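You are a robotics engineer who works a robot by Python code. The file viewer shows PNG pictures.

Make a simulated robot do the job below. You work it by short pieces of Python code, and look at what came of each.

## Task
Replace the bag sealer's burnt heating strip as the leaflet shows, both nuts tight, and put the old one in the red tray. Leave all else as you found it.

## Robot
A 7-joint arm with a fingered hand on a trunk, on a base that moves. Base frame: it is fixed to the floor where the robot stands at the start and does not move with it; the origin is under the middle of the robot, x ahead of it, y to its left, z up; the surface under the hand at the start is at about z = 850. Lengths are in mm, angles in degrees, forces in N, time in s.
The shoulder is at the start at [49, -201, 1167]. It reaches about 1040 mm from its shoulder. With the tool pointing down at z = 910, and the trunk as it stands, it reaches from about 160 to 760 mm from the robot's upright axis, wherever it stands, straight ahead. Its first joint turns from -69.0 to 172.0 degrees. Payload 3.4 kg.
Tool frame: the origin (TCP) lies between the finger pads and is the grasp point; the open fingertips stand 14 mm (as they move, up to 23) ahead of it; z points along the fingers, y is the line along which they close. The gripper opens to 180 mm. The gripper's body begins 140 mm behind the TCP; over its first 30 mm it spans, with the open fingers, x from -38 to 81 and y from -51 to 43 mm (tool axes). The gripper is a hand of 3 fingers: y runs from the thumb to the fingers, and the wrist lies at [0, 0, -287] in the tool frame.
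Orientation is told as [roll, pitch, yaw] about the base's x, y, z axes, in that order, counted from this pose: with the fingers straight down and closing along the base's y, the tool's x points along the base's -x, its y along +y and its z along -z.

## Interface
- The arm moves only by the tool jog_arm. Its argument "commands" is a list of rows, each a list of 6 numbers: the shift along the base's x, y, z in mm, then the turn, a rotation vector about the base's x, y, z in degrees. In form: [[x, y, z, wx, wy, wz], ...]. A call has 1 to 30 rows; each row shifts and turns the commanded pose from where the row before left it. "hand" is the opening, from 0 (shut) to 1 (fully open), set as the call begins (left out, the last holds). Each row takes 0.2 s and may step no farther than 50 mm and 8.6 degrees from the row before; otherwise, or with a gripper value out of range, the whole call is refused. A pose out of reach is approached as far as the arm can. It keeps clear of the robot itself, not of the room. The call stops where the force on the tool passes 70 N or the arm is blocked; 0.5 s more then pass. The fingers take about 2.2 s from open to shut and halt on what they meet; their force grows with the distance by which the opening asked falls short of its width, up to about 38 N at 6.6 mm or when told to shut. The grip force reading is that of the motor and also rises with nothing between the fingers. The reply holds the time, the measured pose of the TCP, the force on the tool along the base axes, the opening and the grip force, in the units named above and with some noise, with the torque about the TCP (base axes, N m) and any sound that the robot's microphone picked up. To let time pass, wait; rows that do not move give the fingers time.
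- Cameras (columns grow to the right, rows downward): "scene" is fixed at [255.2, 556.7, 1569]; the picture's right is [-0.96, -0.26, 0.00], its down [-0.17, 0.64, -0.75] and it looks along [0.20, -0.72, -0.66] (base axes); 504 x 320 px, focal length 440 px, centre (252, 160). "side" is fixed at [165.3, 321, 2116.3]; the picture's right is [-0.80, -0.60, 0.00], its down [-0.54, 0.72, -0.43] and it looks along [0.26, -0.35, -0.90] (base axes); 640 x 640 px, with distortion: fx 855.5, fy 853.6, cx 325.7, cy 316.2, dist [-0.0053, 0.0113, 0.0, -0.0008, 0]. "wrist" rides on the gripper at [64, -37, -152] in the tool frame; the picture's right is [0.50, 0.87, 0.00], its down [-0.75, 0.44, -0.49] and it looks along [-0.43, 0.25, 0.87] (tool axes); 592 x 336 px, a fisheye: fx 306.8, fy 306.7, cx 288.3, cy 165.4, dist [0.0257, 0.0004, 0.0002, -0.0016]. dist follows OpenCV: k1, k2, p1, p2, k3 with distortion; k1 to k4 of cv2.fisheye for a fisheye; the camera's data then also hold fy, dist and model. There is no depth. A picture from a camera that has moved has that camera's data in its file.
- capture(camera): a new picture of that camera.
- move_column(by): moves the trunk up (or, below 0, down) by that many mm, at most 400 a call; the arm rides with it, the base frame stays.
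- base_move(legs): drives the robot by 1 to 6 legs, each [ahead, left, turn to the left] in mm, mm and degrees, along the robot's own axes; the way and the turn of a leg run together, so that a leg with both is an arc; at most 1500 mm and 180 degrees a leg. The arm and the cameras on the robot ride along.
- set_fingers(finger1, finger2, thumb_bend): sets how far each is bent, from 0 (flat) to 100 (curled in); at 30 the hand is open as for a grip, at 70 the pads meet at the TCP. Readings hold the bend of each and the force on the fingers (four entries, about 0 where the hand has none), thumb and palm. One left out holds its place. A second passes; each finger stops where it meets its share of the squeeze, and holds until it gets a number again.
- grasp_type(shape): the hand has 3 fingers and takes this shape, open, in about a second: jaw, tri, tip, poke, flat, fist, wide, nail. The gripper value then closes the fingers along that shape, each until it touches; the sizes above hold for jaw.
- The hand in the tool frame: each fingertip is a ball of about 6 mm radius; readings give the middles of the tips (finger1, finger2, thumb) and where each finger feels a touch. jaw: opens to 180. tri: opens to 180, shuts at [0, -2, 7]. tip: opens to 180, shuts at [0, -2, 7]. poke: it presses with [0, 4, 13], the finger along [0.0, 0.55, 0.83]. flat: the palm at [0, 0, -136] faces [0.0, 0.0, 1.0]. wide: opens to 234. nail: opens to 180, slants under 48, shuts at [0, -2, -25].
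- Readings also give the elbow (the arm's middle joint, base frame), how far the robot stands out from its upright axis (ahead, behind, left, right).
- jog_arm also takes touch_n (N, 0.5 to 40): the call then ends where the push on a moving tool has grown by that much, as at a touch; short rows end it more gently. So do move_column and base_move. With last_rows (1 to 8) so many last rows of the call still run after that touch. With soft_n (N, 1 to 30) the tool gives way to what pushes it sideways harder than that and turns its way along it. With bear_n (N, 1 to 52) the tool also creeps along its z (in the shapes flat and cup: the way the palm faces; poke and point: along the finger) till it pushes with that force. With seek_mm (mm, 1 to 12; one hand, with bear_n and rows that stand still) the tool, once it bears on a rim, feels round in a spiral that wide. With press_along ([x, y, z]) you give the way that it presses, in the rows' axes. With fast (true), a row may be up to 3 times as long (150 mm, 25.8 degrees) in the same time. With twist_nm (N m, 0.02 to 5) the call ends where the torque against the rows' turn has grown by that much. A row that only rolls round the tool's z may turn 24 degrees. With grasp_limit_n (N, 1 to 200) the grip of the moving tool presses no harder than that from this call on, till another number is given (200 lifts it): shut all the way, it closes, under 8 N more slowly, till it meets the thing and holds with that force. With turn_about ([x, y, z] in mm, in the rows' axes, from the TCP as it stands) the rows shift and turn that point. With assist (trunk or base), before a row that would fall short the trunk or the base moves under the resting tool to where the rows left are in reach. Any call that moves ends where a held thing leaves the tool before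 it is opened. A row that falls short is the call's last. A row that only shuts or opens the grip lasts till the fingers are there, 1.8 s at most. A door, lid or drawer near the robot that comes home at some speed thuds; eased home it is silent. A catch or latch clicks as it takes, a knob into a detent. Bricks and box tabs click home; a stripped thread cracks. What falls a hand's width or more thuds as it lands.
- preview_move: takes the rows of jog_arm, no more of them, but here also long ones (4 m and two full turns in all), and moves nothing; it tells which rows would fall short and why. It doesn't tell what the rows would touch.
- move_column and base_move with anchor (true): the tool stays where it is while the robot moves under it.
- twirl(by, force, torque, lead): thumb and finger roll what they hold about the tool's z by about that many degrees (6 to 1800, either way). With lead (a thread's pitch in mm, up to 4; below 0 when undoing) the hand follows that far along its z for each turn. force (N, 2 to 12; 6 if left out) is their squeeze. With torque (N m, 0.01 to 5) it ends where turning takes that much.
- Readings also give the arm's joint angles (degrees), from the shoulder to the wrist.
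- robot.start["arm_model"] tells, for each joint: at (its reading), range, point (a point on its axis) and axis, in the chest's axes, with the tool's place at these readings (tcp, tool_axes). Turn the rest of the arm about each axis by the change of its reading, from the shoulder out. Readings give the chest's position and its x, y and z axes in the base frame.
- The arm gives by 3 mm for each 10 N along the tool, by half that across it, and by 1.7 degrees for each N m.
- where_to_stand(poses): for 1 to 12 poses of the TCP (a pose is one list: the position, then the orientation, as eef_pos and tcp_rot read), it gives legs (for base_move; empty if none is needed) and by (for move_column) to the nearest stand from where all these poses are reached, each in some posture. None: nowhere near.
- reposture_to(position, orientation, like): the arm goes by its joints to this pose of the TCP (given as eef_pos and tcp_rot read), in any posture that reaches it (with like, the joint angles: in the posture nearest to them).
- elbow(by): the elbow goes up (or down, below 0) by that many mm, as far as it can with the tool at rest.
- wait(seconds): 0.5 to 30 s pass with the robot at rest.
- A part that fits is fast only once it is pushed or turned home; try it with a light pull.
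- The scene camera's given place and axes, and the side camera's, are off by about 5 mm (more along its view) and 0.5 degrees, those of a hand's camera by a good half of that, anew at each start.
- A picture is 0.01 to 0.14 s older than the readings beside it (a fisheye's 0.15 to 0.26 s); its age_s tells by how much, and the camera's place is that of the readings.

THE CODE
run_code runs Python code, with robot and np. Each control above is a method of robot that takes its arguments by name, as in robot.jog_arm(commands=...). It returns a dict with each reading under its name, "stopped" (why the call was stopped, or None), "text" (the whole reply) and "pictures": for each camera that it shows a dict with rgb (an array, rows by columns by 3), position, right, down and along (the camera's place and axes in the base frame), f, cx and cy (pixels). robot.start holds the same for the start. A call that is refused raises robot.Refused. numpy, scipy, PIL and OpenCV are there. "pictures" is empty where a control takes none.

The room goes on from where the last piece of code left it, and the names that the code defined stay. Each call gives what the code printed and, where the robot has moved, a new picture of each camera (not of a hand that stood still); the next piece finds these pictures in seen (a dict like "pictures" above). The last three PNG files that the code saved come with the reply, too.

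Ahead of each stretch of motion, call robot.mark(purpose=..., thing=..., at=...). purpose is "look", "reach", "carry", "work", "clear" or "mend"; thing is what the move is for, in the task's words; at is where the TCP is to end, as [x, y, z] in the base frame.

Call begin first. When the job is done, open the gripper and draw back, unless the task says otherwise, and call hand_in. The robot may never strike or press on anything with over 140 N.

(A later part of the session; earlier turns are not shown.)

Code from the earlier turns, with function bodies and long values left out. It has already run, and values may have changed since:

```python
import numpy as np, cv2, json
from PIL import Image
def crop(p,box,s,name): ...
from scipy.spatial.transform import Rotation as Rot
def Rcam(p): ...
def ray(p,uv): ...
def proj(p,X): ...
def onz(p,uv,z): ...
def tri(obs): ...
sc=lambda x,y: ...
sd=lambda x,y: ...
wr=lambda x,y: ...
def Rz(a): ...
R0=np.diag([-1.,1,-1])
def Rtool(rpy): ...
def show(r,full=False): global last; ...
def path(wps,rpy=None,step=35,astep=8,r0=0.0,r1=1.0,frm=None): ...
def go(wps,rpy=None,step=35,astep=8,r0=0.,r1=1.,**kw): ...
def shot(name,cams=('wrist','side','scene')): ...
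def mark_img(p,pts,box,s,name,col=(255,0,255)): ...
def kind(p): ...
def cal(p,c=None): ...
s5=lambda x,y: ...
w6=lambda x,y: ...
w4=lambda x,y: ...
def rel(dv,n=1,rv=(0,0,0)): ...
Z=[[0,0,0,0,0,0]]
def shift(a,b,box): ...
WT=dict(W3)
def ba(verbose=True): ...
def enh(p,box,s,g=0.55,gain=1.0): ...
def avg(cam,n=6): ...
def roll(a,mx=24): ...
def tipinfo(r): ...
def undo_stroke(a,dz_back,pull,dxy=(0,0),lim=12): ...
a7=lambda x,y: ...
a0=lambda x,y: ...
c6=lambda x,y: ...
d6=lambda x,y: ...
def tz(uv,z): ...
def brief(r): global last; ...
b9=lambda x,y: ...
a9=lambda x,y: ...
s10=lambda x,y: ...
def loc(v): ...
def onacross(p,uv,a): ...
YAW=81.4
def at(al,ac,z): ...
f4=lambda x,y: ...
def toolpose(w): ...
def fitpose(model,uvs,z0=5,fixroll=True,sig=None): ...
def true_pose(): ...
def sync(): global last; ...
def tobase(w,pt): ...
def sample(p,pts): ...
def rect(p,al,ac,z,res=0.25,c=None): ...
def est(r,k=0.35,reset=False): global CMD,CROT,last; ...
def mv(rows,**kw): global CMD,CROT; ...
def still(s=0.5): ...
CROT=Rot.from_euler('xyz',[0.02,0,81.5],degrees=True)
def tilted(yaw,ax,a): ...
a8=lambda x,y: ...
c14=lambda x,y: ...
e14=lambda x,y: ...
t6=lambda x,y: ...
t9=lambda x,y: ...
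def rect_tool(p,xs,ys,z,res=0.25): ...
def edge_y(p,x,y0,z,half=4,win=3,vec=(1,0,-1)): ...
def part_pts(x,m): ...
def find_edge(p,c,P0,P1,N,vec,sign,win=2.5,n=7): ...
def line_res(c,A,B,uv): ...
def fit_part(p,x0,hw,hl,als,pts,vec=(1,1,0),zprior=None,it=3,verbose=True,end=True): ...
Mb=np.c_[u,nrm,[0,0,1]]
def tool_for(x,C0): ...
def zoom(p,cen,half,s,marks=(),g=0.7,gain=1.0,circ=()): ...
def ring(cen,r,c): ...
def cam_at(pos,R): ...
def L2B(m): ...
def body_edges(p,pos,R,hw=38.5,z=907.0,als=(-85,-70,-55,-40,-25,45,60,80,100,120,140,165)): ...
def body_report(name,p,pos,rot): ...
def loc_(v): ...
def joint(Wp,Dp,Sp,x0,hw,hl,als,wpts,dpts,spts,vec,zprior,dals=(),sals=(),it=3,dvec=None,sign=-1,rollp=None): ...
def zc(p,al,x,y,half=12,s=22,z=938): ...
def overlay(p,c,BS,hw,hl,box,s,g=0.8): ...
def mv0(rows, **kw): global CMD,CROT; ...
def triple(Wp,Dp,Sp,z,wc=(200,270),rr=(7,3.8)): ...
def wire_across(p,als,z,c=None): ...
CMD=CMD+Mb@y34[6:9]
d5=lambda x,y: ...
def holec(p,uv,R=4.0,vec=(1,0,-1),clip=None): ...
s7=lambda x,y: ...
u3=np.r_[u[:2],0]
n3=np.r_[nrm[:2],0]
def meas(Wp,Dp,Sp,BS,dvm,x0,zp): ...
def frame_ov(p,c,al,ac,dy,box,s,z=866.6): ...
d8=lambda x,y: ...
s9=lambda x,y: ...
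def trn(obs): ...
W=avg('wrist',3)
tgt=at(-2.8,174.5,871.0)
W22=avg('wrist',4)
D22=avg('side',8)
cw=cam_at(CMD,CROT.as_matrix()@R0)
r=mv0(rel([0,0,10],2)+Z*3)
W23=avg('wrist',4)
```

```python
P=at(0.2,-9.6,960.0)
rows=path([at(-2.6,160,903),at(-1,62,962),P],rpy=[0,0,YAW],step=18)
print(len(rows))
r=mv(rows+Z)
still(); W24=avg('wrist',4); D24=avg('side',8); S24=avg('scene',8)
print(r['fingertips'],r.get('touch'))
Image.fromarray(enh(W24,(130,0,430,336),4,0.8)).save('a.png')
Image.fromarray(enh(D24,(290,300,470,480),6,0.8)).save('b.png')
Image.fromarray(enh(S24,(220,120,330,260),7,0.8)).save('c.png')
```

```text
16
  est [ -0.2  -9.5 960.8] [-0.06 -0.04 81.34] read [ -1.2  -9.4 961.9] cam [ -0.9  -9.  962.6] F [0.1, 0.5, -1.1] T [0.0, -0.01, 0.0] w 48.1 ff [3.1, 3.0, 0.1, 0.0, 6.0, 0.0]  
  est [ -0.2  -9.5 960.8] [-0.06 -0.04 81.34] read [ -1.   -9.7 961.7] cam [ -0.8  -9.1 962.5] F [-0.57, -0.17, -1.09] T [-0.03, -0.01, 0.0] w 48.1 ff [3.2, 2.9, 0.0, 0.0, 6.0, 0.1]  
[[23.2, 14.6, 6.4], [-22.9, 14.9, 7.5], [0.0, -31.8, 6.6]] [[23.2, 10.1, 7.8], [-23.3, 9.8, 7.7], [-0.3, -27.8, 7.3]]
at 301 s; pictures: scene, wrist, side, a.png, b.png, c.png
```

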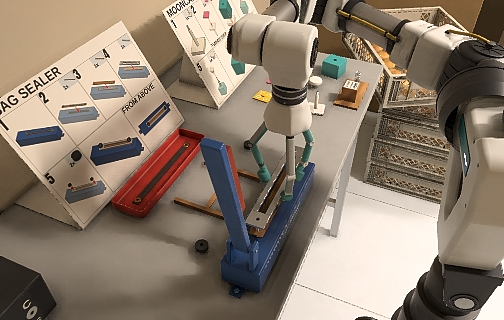

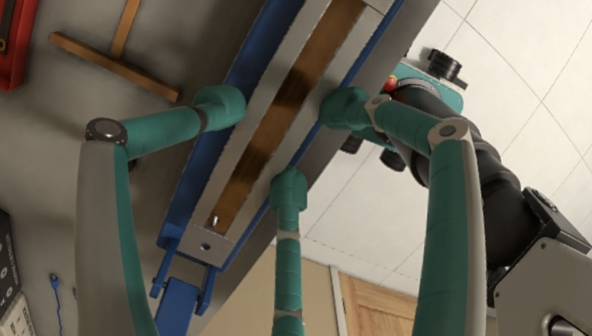

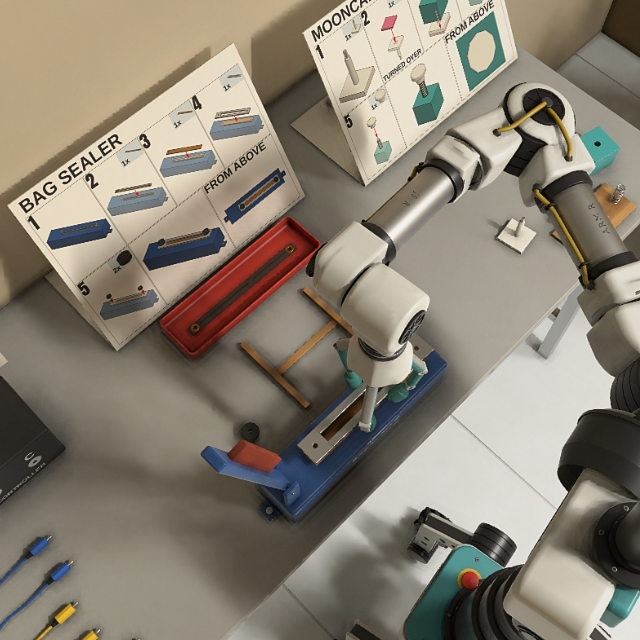

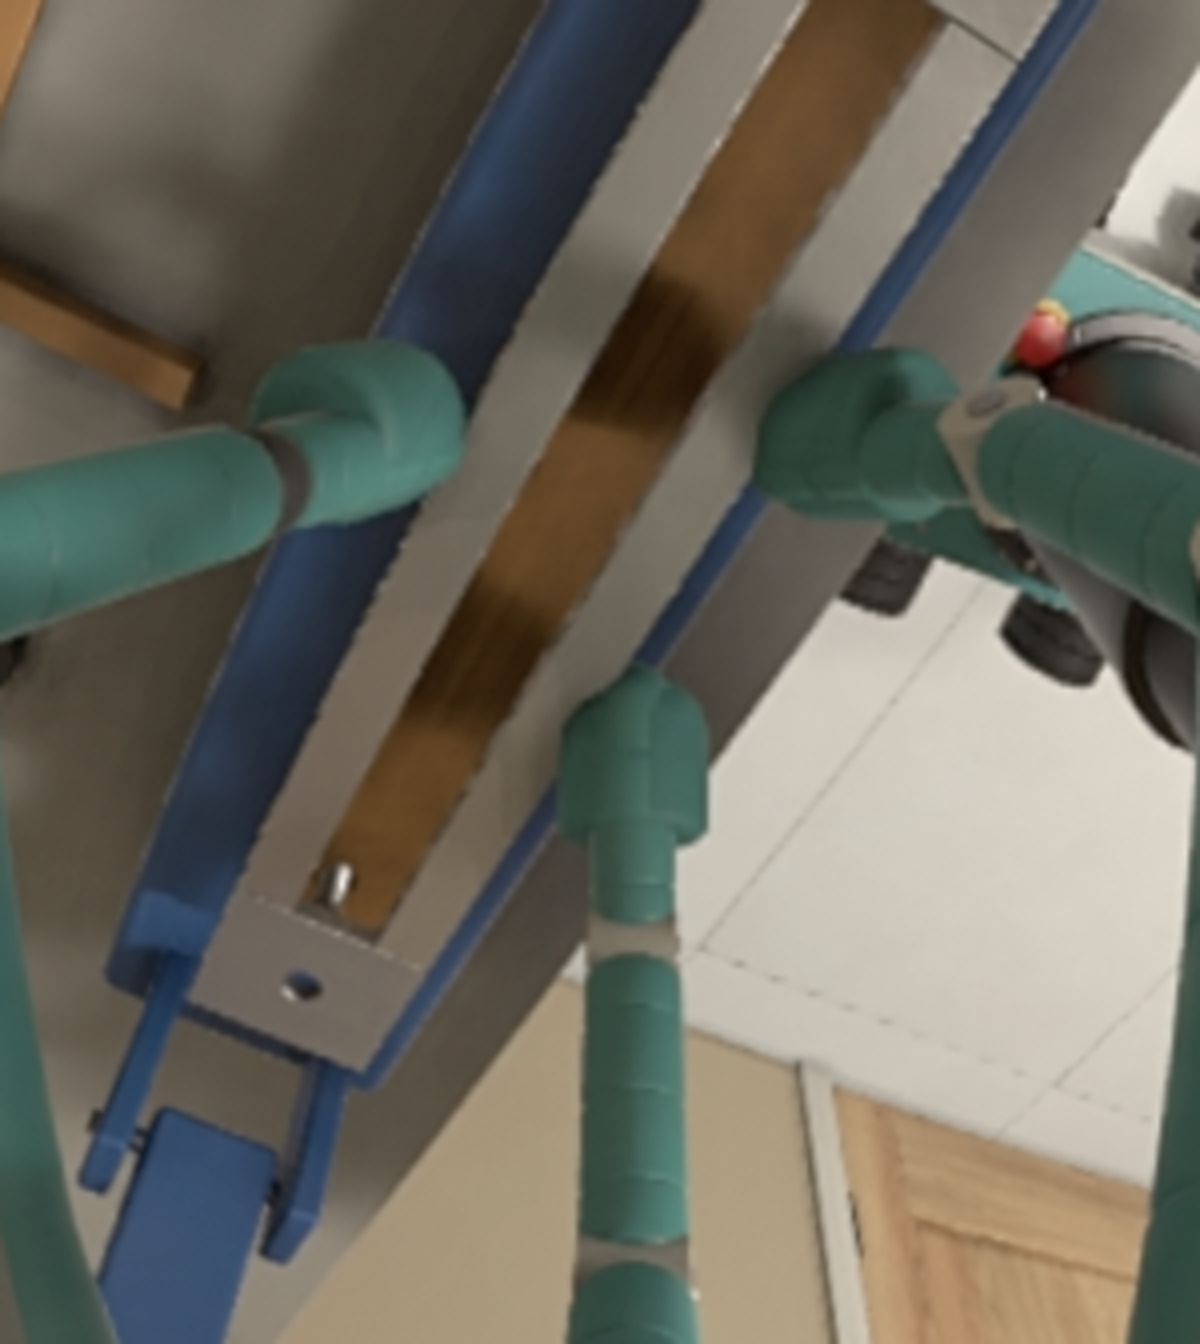

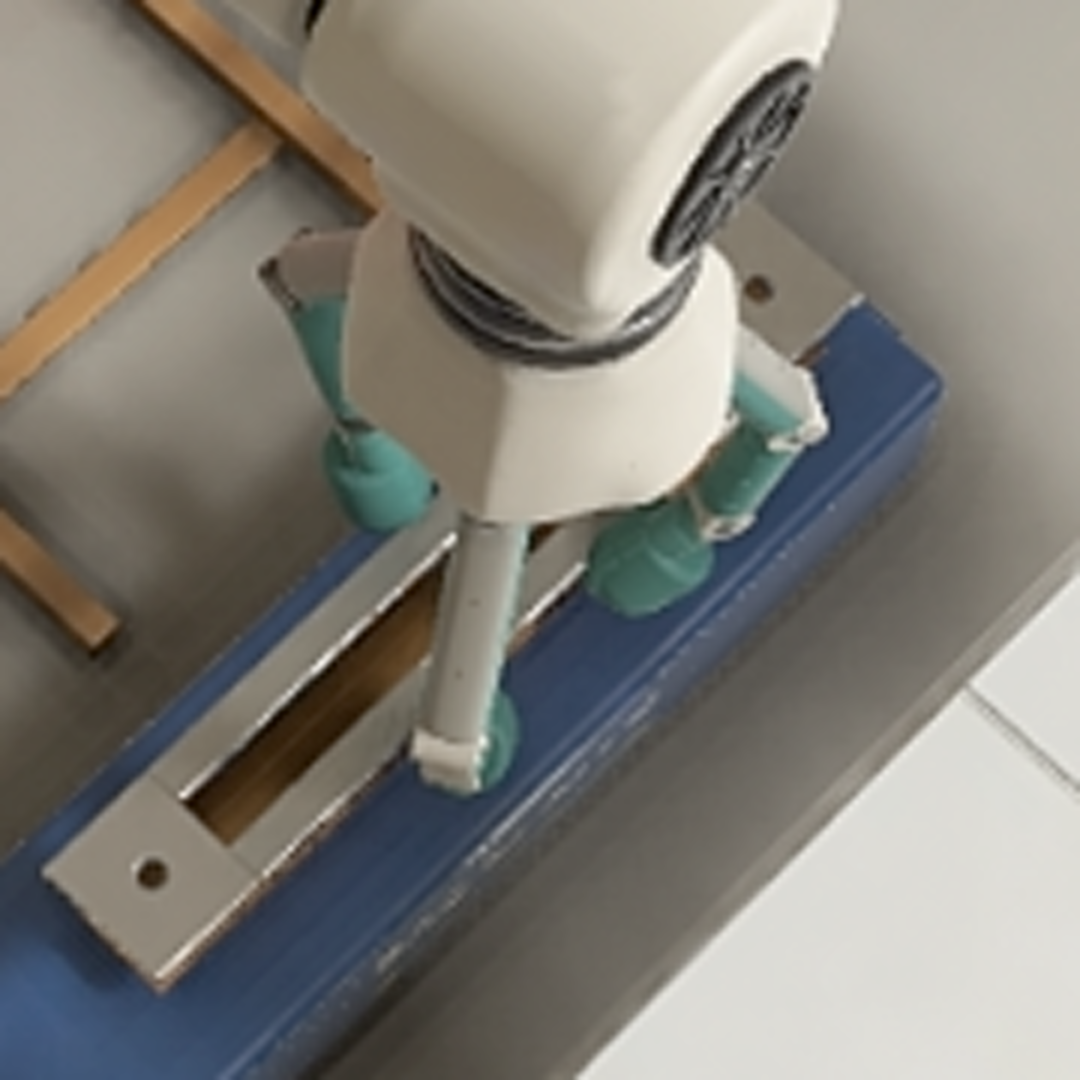

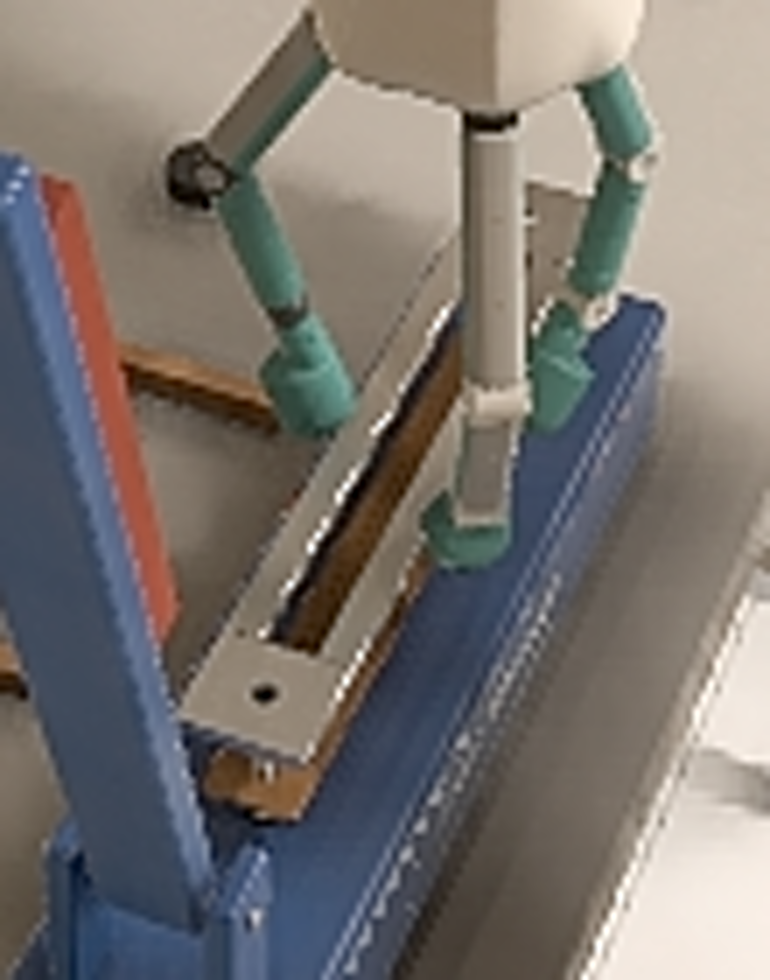

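```python
G=(1,1,1)
dA=holec(D24,d6(153,875),vec=G); dB=holec(D24,d6(759,289),3.2,vec=G); sA=holec(S24,s7(264,693),3,vec=G); wA=f4(301,986)
print(dA,d6(153,875),dB,d6(759,289),sA,s7(264,693))
XF=np.array([0,-9.0,4.3,0,0,0])
FW=[((105,0,0),wA,0.4),((122,18.75,0),f4(189,998),0.6),((122,-18.75,0),f4(361,1069),0.6)]
for dz in (-1.0,-2.0):
    y,H,rl,BS=joint(W24,D24,S24,XF,18.75,122,[-60,-45,-30,50,70,90,108],FW,
      [((105,0,dz),dA,0.15),((-105,0,dz),dB,0.15),((122,18.75,0),d6(43,874),0.5),((122,-18.75,0),d6(157,979),0.5)],
      [((105,0,dz/2),sA,0.2)],(1,0,-1),(4.3,0.8))
Image.fromarray(overlay(D24,cal(D24),BS,18.75,122,(290,325,440,470),7)).save('a.png')
Image.fromarray(overlay(S24,cal(S24),BS,18.75,122,(235,135,320,245),9)).save('b.png')
Image.fromarray(overlay(W24,cal(WT),lambda m:part_pts(y[:6],m),18.75,122,(130,0,430,336),4)).save('c.png')
pos0=CMD+Mb@y[6:9]; Rr=Rot.from_rotvec(y[9:12],degrees=True).as_matrix()@CROT.as_matrix()@R0
print('stud A base in wrist',proj(cam_at(pos0,Rr),at(105,0,924.3)),f4(343,872))
```

```text
[315.43 445.82] (315.5, 445.83333333333337) [416.47 348.23] (416.5, 348.1666666666667) [257.89 219.21] (257.7142857142857, 219.0)
part [ 0.26 -9.56  2.36 -2.68  0.43 -0.42] tool err [ 1.81  0.49 -0.52  0.02 -0.   -0.11] cost 29.4
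hole A [106.28   0.11 957.25] +- [0.24 0.16 0.56]  hole B [-103.72    1.06  958.61] +- [0.24 0.2  0.9 ] roll(+across side up) -2.6
res side [[0.02, 0.36], [0.07, -0.14], [0.17, -0.29], [0.1, 0.27]] scene [[-0.2, -0.13]] wrist [[0.13, -0.07], [-0.85, -0.23], [-0.09, 1.73]]
part [ 0.38 -9.58  2.   -2.41  0.56 -0.42] tool err [ 1.89  0.52 -0.3   0.02  0.   -0.11] cost 28.7
hole A [106.24   0.16 957.58] +- [0.24 0.16 0.51]  hole B [-103.75    1.12  959.42] +- [0.24 0.2  0.81] roll(+across side up) -2.4
res side [[0.04, 0.48], [0.07, -0.12], [0.16, -0.41], [0.1, 0.19]] scene [[-0.21, -0.09]] wrist [[0.14, -0.07], [-0.89, -0.19], [-0.05, 1.63]]
stud A base in wrist [214.37 217.36] (215.75, 218.0)
at 301 s; pictures: a.png, b.png, c.png
```

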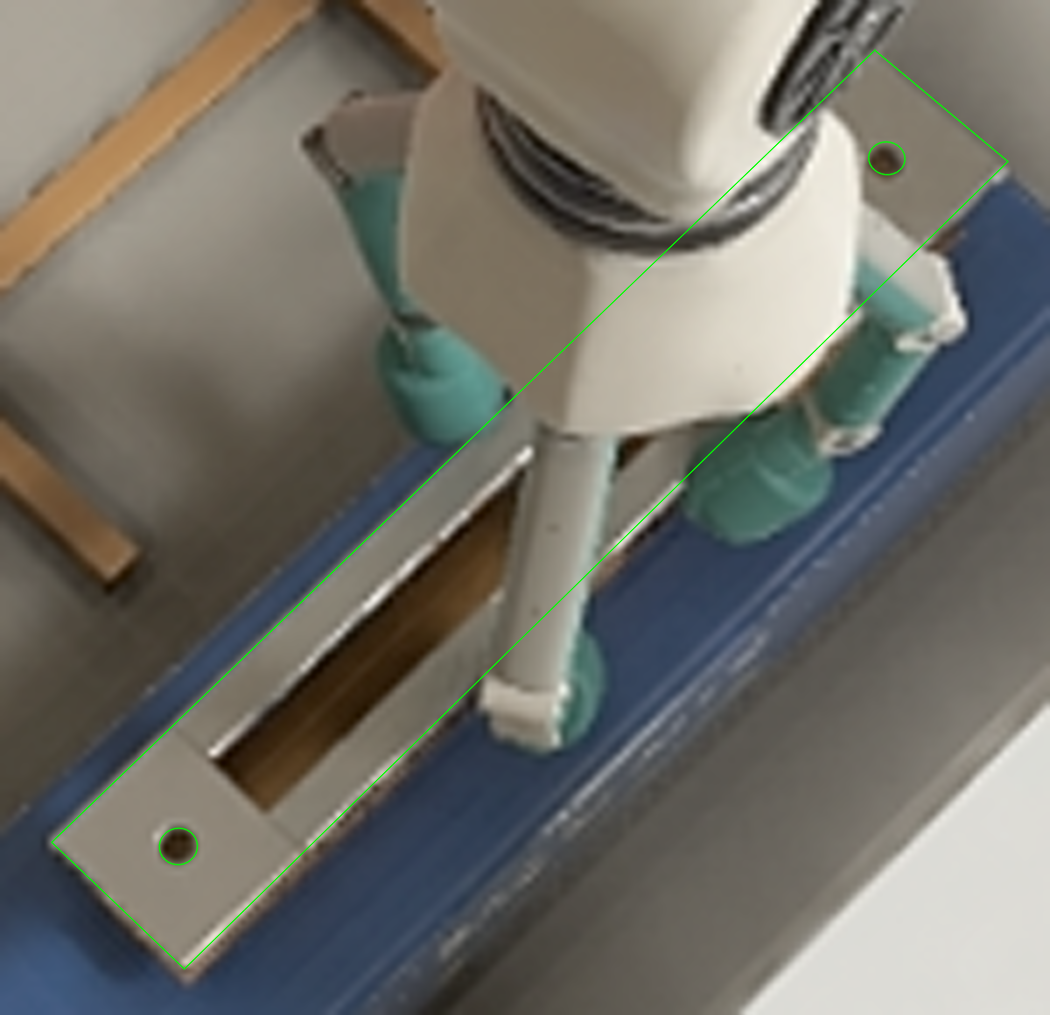

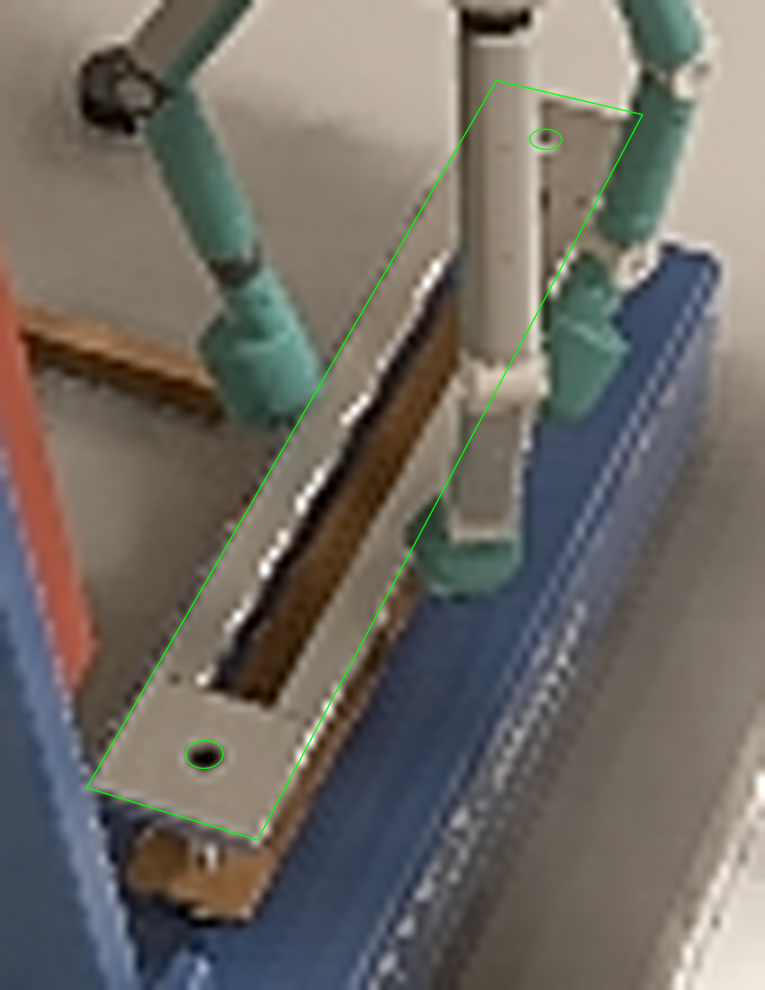

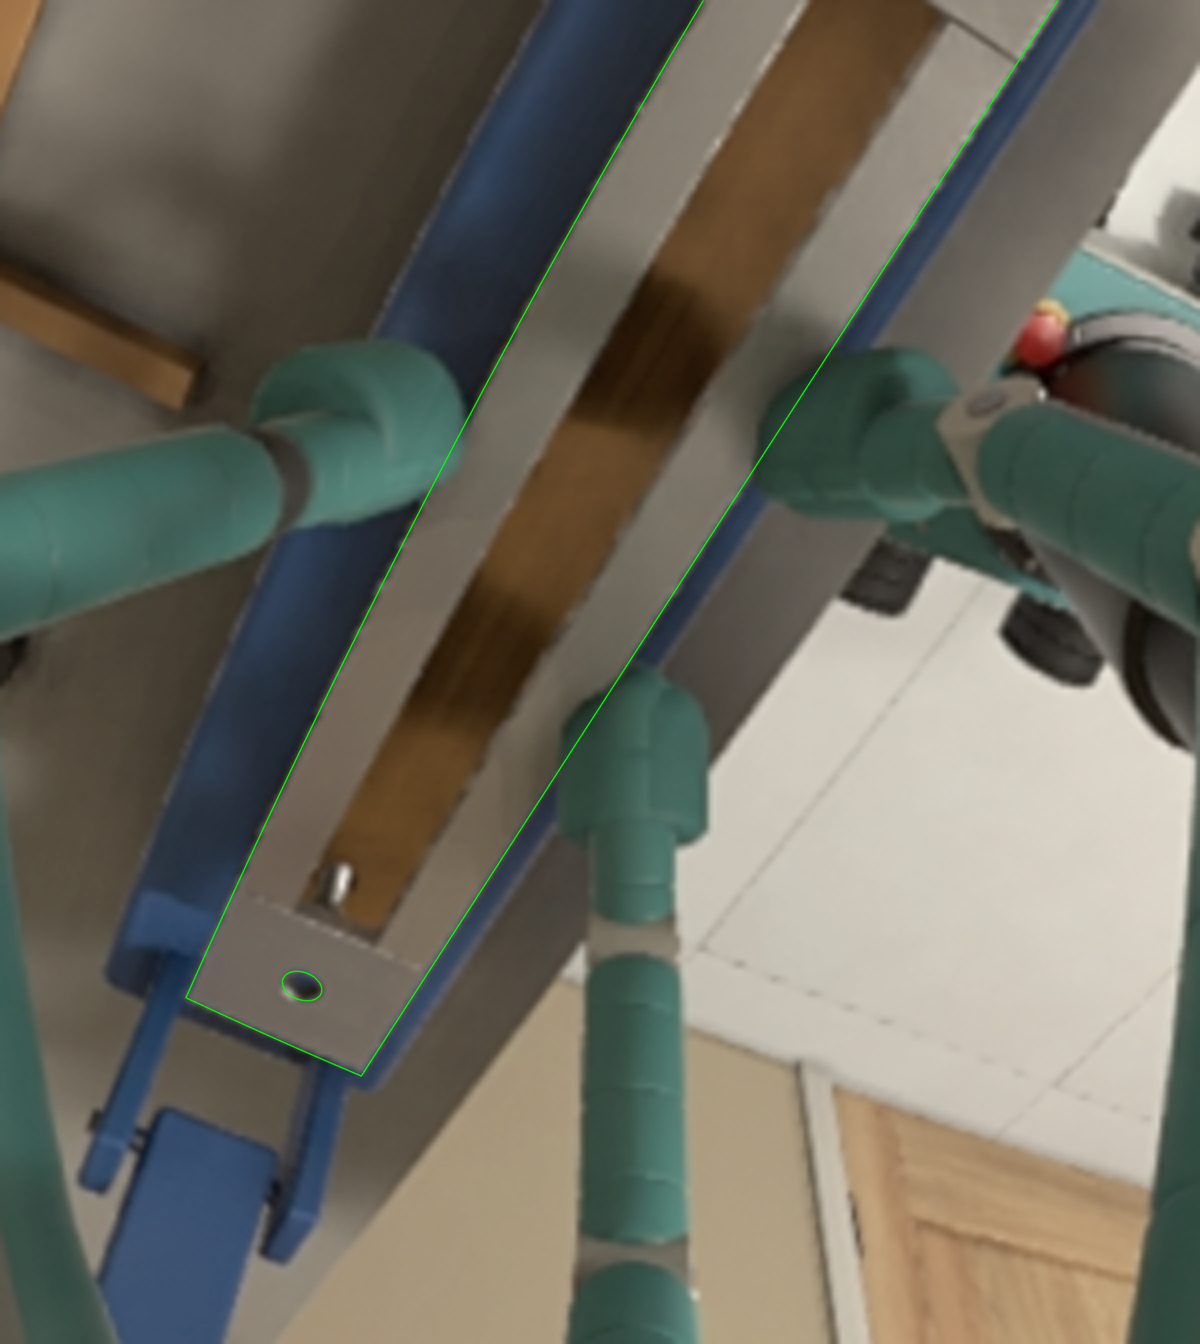

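```python
print('tri A',trn([(cal(D24),dA),(cal(S24),sA)]))
for hw_ in (18.75,19.0,19.25):
    FW=[((105,0,0),wA,0.4),((122,hw_,0),f4(189,998),0.6),((122,-hw_,0),f4(361,1069),0.6)]
    y,H,rl,BS=joint(W24,D24,S24,XF,hw_,122,[-60,-45,-30,50,70,90,108],FW,
      [((105,0,-1),dA,0.15),((-105,0,-1),dB,0.15),((122,hw_,0),d6(43,874),0.5),((122,-hw_,0),d6(157,979),0.5)],
      [((105,0,-0.5),sA,0.2)],(1,0,-1),(4.2,0.4),rollp=(0,0.4))
for z in (955,956,957,958): print(z,loc_(onz(cal(D24),dA,z-1)).round(2),loc_(onz(cal(D24),dB,z-1)).round(2),loc_(onz(cal(S24),sA,z-.5)).round(2))
```

```text
tri A (array([105.8,   0.2, 956. ]), [[0.2, 0.1], [-0.2, -0.1]])
part [ 0.46 -9.53  2.54 -0.7   0.32 -0.43] tool err [ 1.96  0.5  -0.44  0.01  0.   -0.11] cost 36.0
hole A [106.23   0.09 957.32] +- [0.25 0.16 0.62]  hole B [-103.77    1.07  958.31] +- [0.25 0.2  0.84] roll(+across side up) -0.6
res side [[0.03, 0.32], [0.05, -0.1], [0.18, -0.46], [0.15, 0.38]] scene [[-0.19, -0.17]] wrist [[0.26, -0.2], [-1.01, 0.25], [0.18, 1.04]]
part [-0.71 -9.3   3.35 -0.37  0.43 -0.41] tool err [ 0.78  0.64  0.21  0.02  0.02 -0.1 ] cost 26.0
hole A [106.23   0.03 956.98] +- [0.25 0.16 0.47]  hole B [-103.76    0.95  958.34] +- [0.25 0.2  0.72] roll(+across side up) -0.3
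res side [[0.06, 0.42], [0.11, -0.05], [0.08, -0.5], [0.31, 0.63]] scene [[-0.17, -0.04]] wrist [[0.23, -0.11], [-1.17, 0.25], [0.37, 0.98]]
part [-1.6  -9.11  4.14 -0.    0.45 -0.38] tool err [-0.05  0.77  1.02  0.02  0.02 -0.09] cost 23.0
hole A [106.29  -0.01 956.95] +- [0.26 0.16 0.5 ]  hole B [-103.7     0.86  958.41] +- [0.26 0.19 0.65] roll(+across side up) 0.0
res side [[0.05, 0.47], [0.13, -0.01], [-0.06, -0.6], [0.42, 0.83]] scene [[-0.16, -0.0]] wrist [[0.23, -0.1], [-1.37, 0.21], [0.59, 0.88]]
955 [105.39   0.95 954.  ] [-104.94    1.74  954.  ] [104.59   0.43 954.5 ]
956 [105.6    0.72 955.  ] [-104.55    1.52  955.  ] [105.38   0.09 955.5 ]
957 [105.81   0.5  956.  ] [-104.16    1.29  956.  ] [106.18  -0.24 956.5 ]
958 [106.02   0.27 957.  ] [-103.77    1.07  957.  ] [106.98  -0.58 957.5 ]
at 301 s; pictures: none, as the robot has not moved
```

```python
dv=-1.05*u3-0.6*n3+np.array([0,0,-8.0]); rv=0.3*n3+np.array([0,0,-0.25])
r=mv0(rel(dv,2,rv)+Z*2)
still(); W25=avg('wrist',4); D25=avg('side',8); S25=avg('scene',8)
gA,gB=BS([(105,0,0),(-105,0,0)])+dv
dA=holec(D25,proj(cal(D25),gA),3.4,vec=G); dB=holec(D25,proj(cal(D25),gB),3.0,vec=G); sA=holec(S25,proj(cal(S25),gA),3,vec=G)
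print(dA,dB,sA,trn([(cal(D25),dA),(cal(S25),sA)]))
hw_=19.1; FW=[((105,0,0),wA,0.4),((122,hw_,0),f4(189,998),0.6),((122,-hw_,0),f4(361,1069),0.6)]
y,H,rl,BS2=joint(W25,D25,S25,y[:6],hw_,122,[-60,-45,-30,50,70,90,108],FW,[((105,0,-1),dA,0.15),((-105,0,-1),dB,0.15)],[((105,0,-0.5),sA,0.2)],(1,0,-1),(4.2,0.4),rollp=(0,0.4))
for z in (948,949,950): print(z,loc_(onz(cal(D25),dA,z-1)).round(2),loc_(onz(cal(D25),dB,z-1)).round(2),loc_(onz(cal(S25),sA,z-.5)).round(2))
row=[zoom(p,proj(cal(p),at(a,0,946)),14,14,circ=[ring(at(a,0,949),3.8,cal(p))]) for p in (D25,S25) for a in (105,-105)]
Image.fromarray(np.vstack([np.hstack(row[:2]),np.hstack(row[2:])])).save('a.png')
Image.fromarray(enh(W25,(130,0,430,336),4,0.8)).save('b.png')
```

```text
est [ -1.3 -10.1 952.8] [-0.06 -0.34 81.09] read [ -2.2  -9.8 952.4] cam [ -2.7  -9.6 952.2] F [-0.16, 0.04, -0.86] T [-0.01, -0.05, 0.01] w 48.1 ff [3.3, 2.8, 0.1, 0.1, 6.1, 0.1]  
  est [ -1.3 -10.1 952.8] [-0.06 -0.34 81.09] read [ -2.1  -9.9 954.1] cam [ -2.5  -9.6 952.7] F [-0.05, 0.12, -0.83] T [0.02, -0.01, 0.03] w 48.1 ff [3.2, 2.9, 0.0, 0.0, 6.0, 0.0]  
[316.87 447.5 ] [417.29 350.64] [258.77 221.73] (array([104.4,  -1.1, 948. ]), [[0.2, 0.1], [-0.1, -0.1]])
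part [-0.98 -9.19  3.82 -0.24  0.33 -0.37] tool err [-0.18  0.31 -0.42  0.01 -0.01  0.07] cost 20.9
hole A [104.5   -0.79 948.6 ] +- [0.22 0.14 0.46]  hole B [-105.5    -0.31  948.54] +- [0.22 0.18 0.63] roll(+across side up) -0.2
res side [[-0.04, 0.07], [0.06, -0.03]] scene [[-0.3, -0.08]] wrist [[0.22, -0.14], [-1.29, 0.21], [0.43, 0.95]]
948 [104.22  -0.64 947.  ] [-105.65   -0.18  947.  ] [103.97  -1.14 947.5 ]
949 [104.43  -0.87 948.  ] [-105.26   -0.4   948.  ] [104.76  -1.46 948.5 ]
950 [104.63  -1.09 949.  ] [-104.87   -0.62  949.  ] [105.55  -1.79 949.5 ]
at 303 s; pictures: scene, wrist, side, a.png, b.png
```

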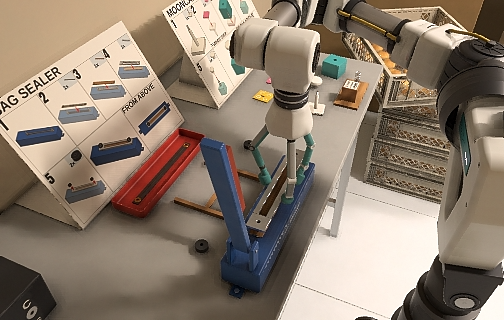

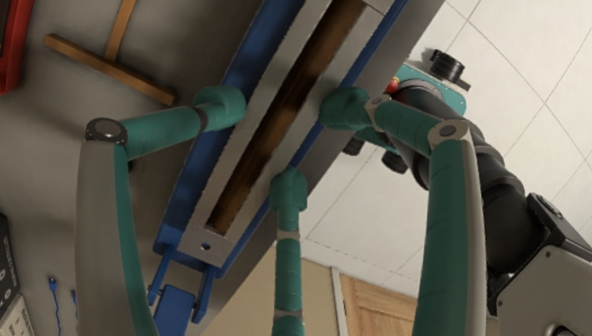

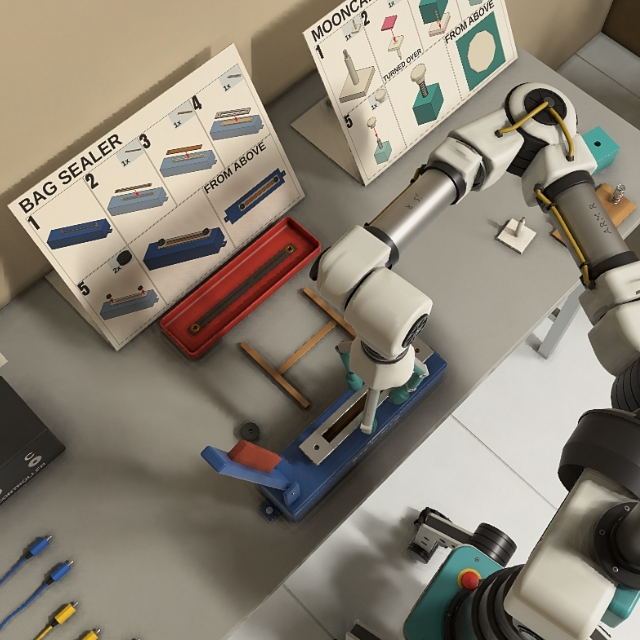

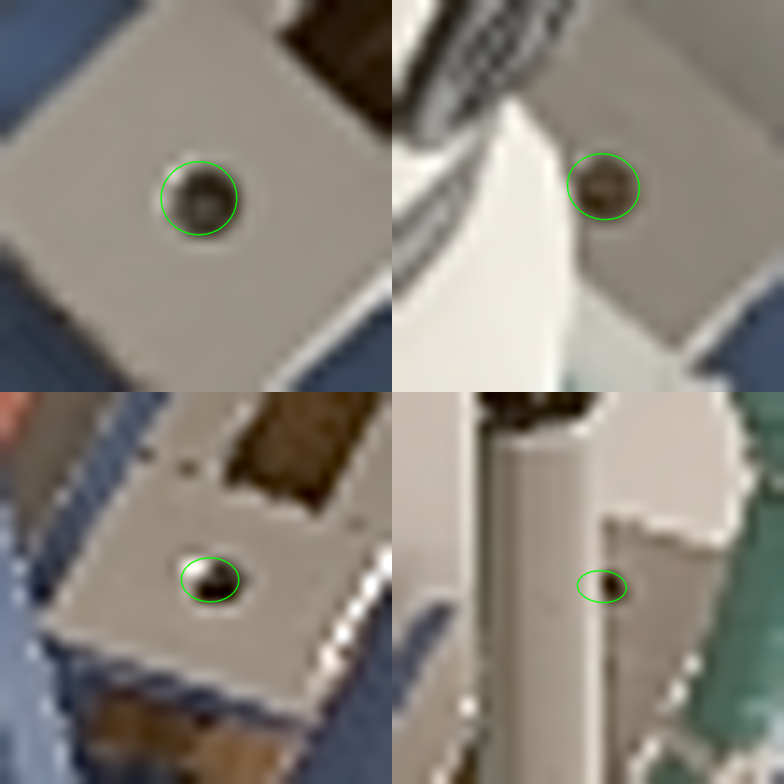

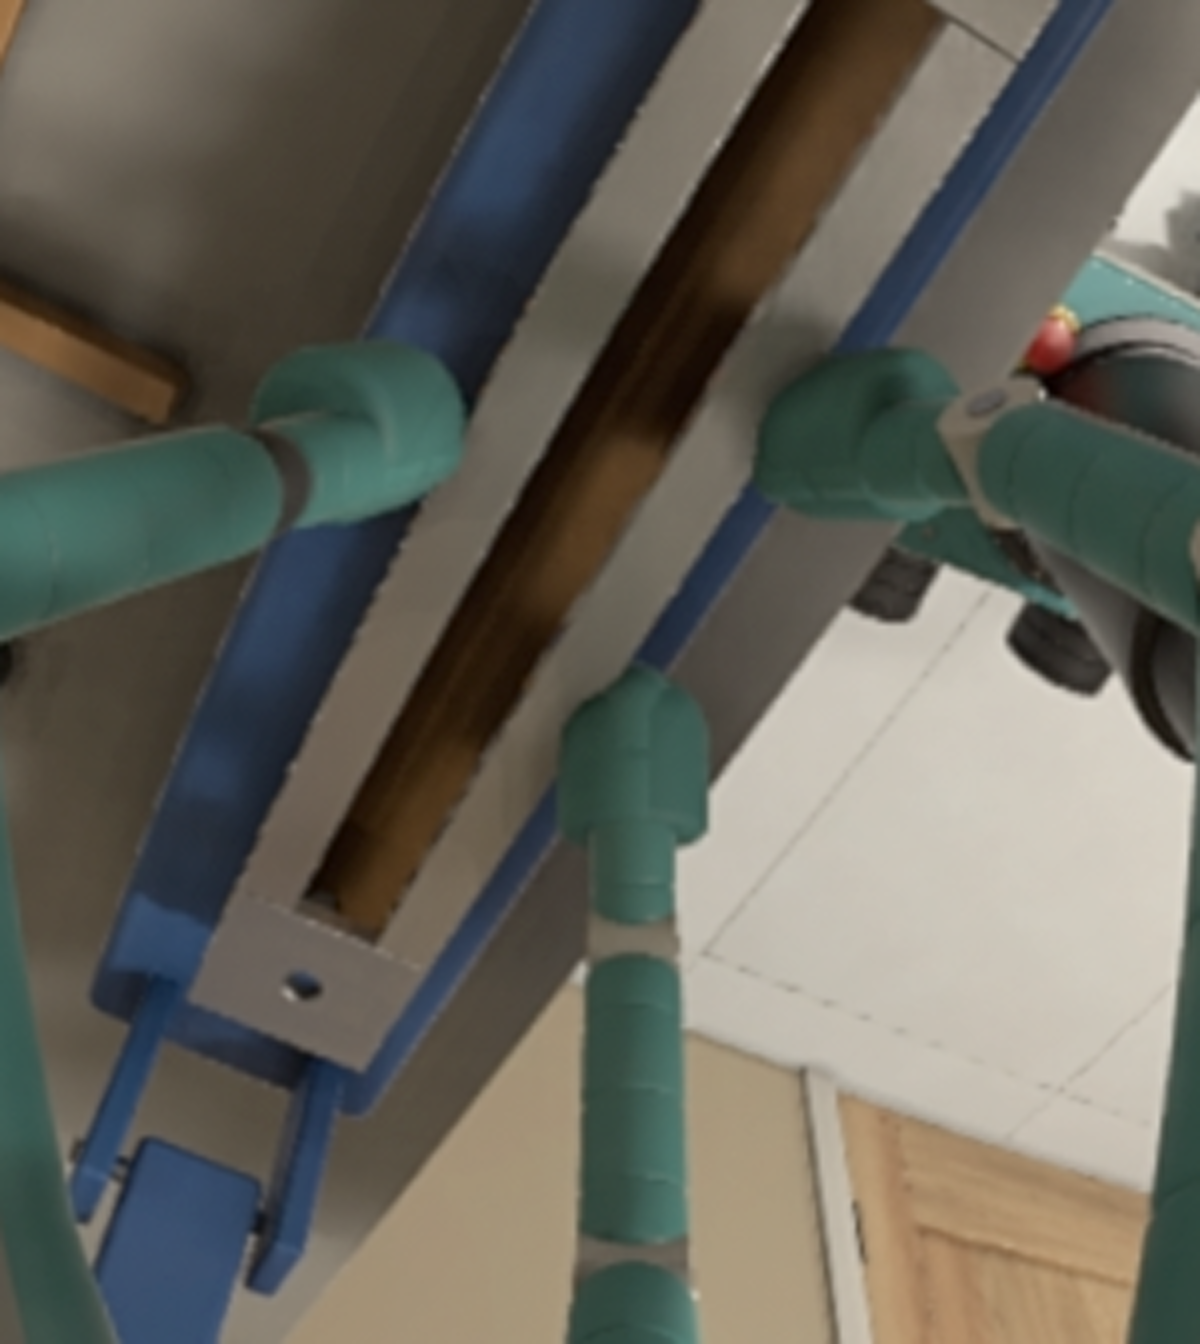

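```python
rows=[list(np.r_[0.35*u3+0.4*n3+[0,0,-1],0,0,-0.08])]+rel([0,0,-10],5)
r=mv0(rows+Z,touch_n=2)
still(); W26=avg('wrist',4); D26=avg('side',8); S26=avg('scene',8)
row=[zoom(p,proj(cal(p),at(a,0,938)),14,14,circ=[ring(at(a,0,941),3,cal(p))]) for p in (D26,S26) for a in (105,-105)]
Image.fromarray(np.vstack([np.hstack(row[:2]),np.hstack(row[2:])])).save('a.png')
Image.fromarray(enh(W26,(130,0,430,336),4,0.8)).save('b.png')
print(r['fingertips'],r.get('touch'))
```

```text
est [ -0.9  -9.7 941.8] [-0.06 -0.34 81.01] read [ -2.1  -8.6 942.4] cam [ -1.8  -9.6 942.5] F [-0.3, -0.4, -0.9] T [-0.01, 0.02, 0.01] w 48.1 ff [3.3, 2.9, 0.0, 0.1, 6.1, 0.0]  
  est [ -0.9  -9.7 941.8] [-0.06 -0.34 81.01] read [ -2.1  -8.6 942.3] cam [ -1.8  -9.6 942.3] F [0.04, -0.87, -1.11] T [0.01, 0.02, 0.0] w 48.1 ff [3.2, 3.0, 0.0, 0.1, 6.0, 0.0]  
[[23.2, 14.6, 6.4], [-22.9, 14.9, 7.5], [0.0, -31.8, 6.6]] [[22.6, 9.6, 7.4], [-22.0, 9.9, 7.4], [0.2, -28.7, 7.4]]
at 305 s; pictures: scene, wrist, side, a.png, b.png
```

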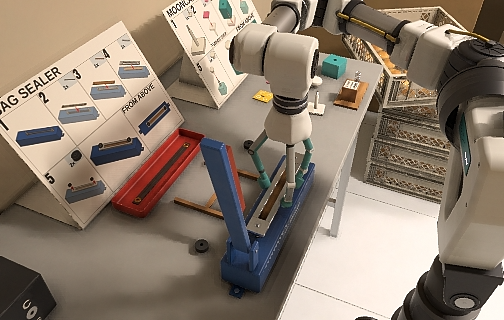

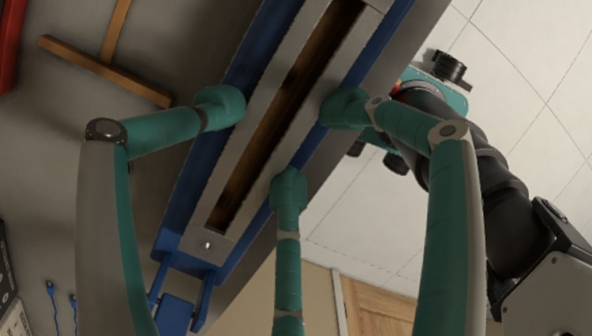

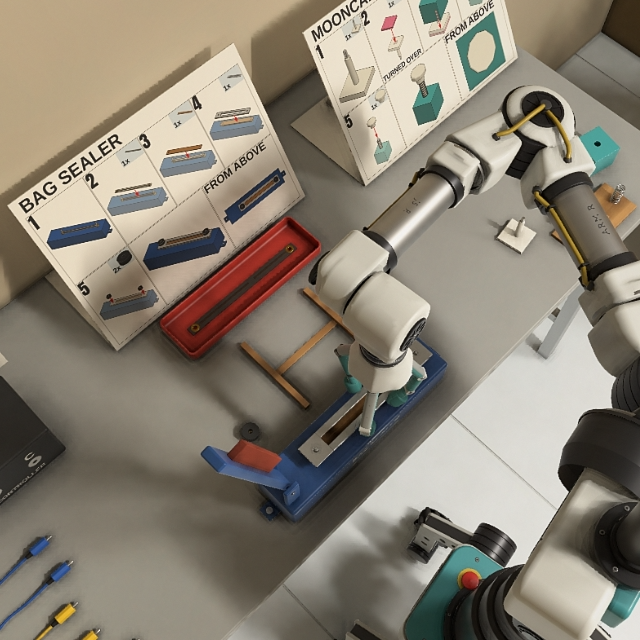

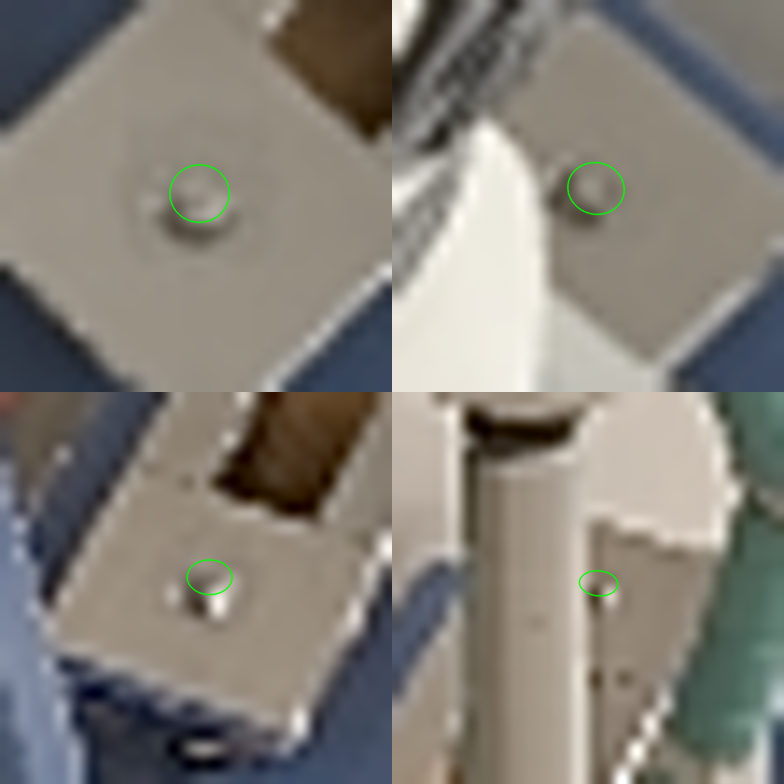

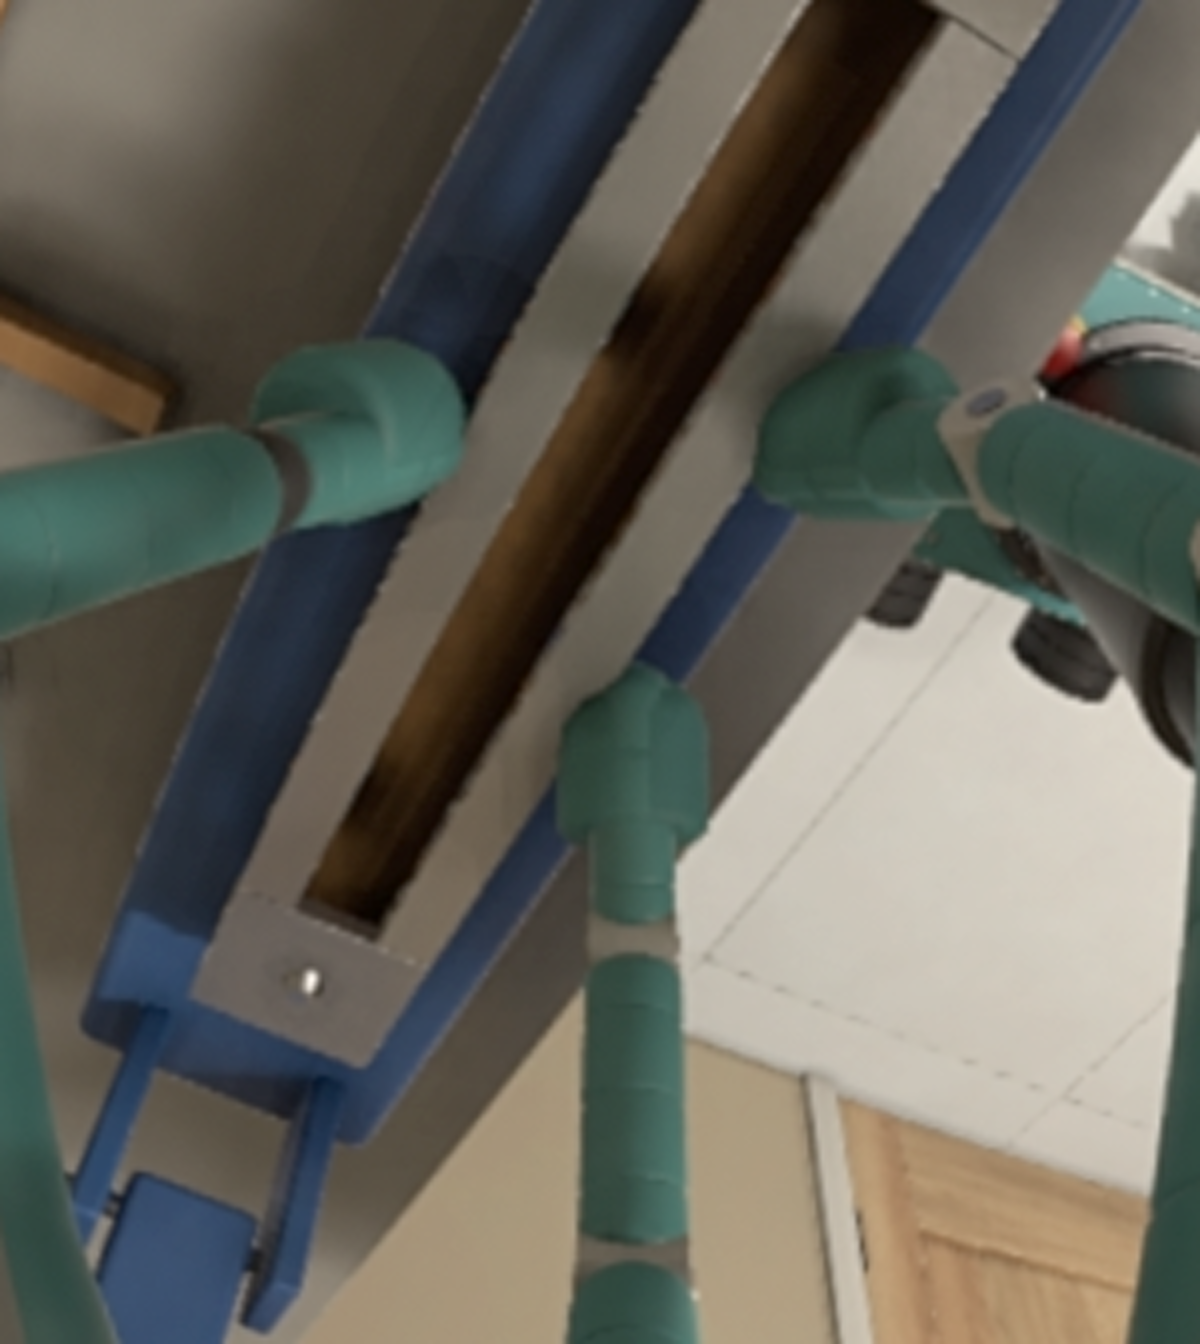

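```python
rows=[list(np.r_[-0.6*u3+[0,0,-1.5],0,0,0])]+rel([0,0,-8.0],5)
r=mv0(rows+Z,touch_n=2)
still(); W27=avg('wrist',4); D27=avg('side',8); S27=avg('scene',8)
row=[zoom(p,proj(cal(p),at(a,0,934)),20,11,circ=[ring(at(a,0,929.3),3.8,cal(p))]) for p in (D27,S27) for a in (105,-105)]
Image.fromarray(np.vstack([np.hstack(row[:2]),np.hstack(row[2:])])).save('a.png')
Image.fromarray(enh(W27,(130,0,430,336),4,0.8)).save('b.png')
print(r['fingertips'],r.get('touch'))
```

```text
est [ -2.7  -9.9 933.3] [-0.49 -0.47 81.2 ] read [ -3.3  -9.5 932.9] cam [ -2.1 -10.4 933.6] F [0.6, 0.5, 0.2] T [0.0, 0.02, 0.03] w 48.1 ff [3.2, 2.8, 0.1, 0.0, 6.2, 0.0] stopped in row 7: the force on the tool changed by as much a 
  est [ -2.7  -9.9 933.3] [-0.49 -0.47 81.2 ] read [ -3.3  -9.5 932.9] cam [ -2.1 -10.5 933.7] F [0.36, 0.2, 0.84] T [0.03, -0.01, 0.02] w 48.1 ff [3.2, 2.7, 0.0, 0.0, 6.1, 0.0]  
[[23.2, 14.6, 6.4], [-22.9, 14.9, 7.5], [0.0, -31.8, 6.6]] [[22.9, 9.6, 7.7], [-22.7, 9.7, 7.0], [0.2, -28.1, 7.7]]
at 308 s; pictures: scene, wrist, side, a.png, b.png
```

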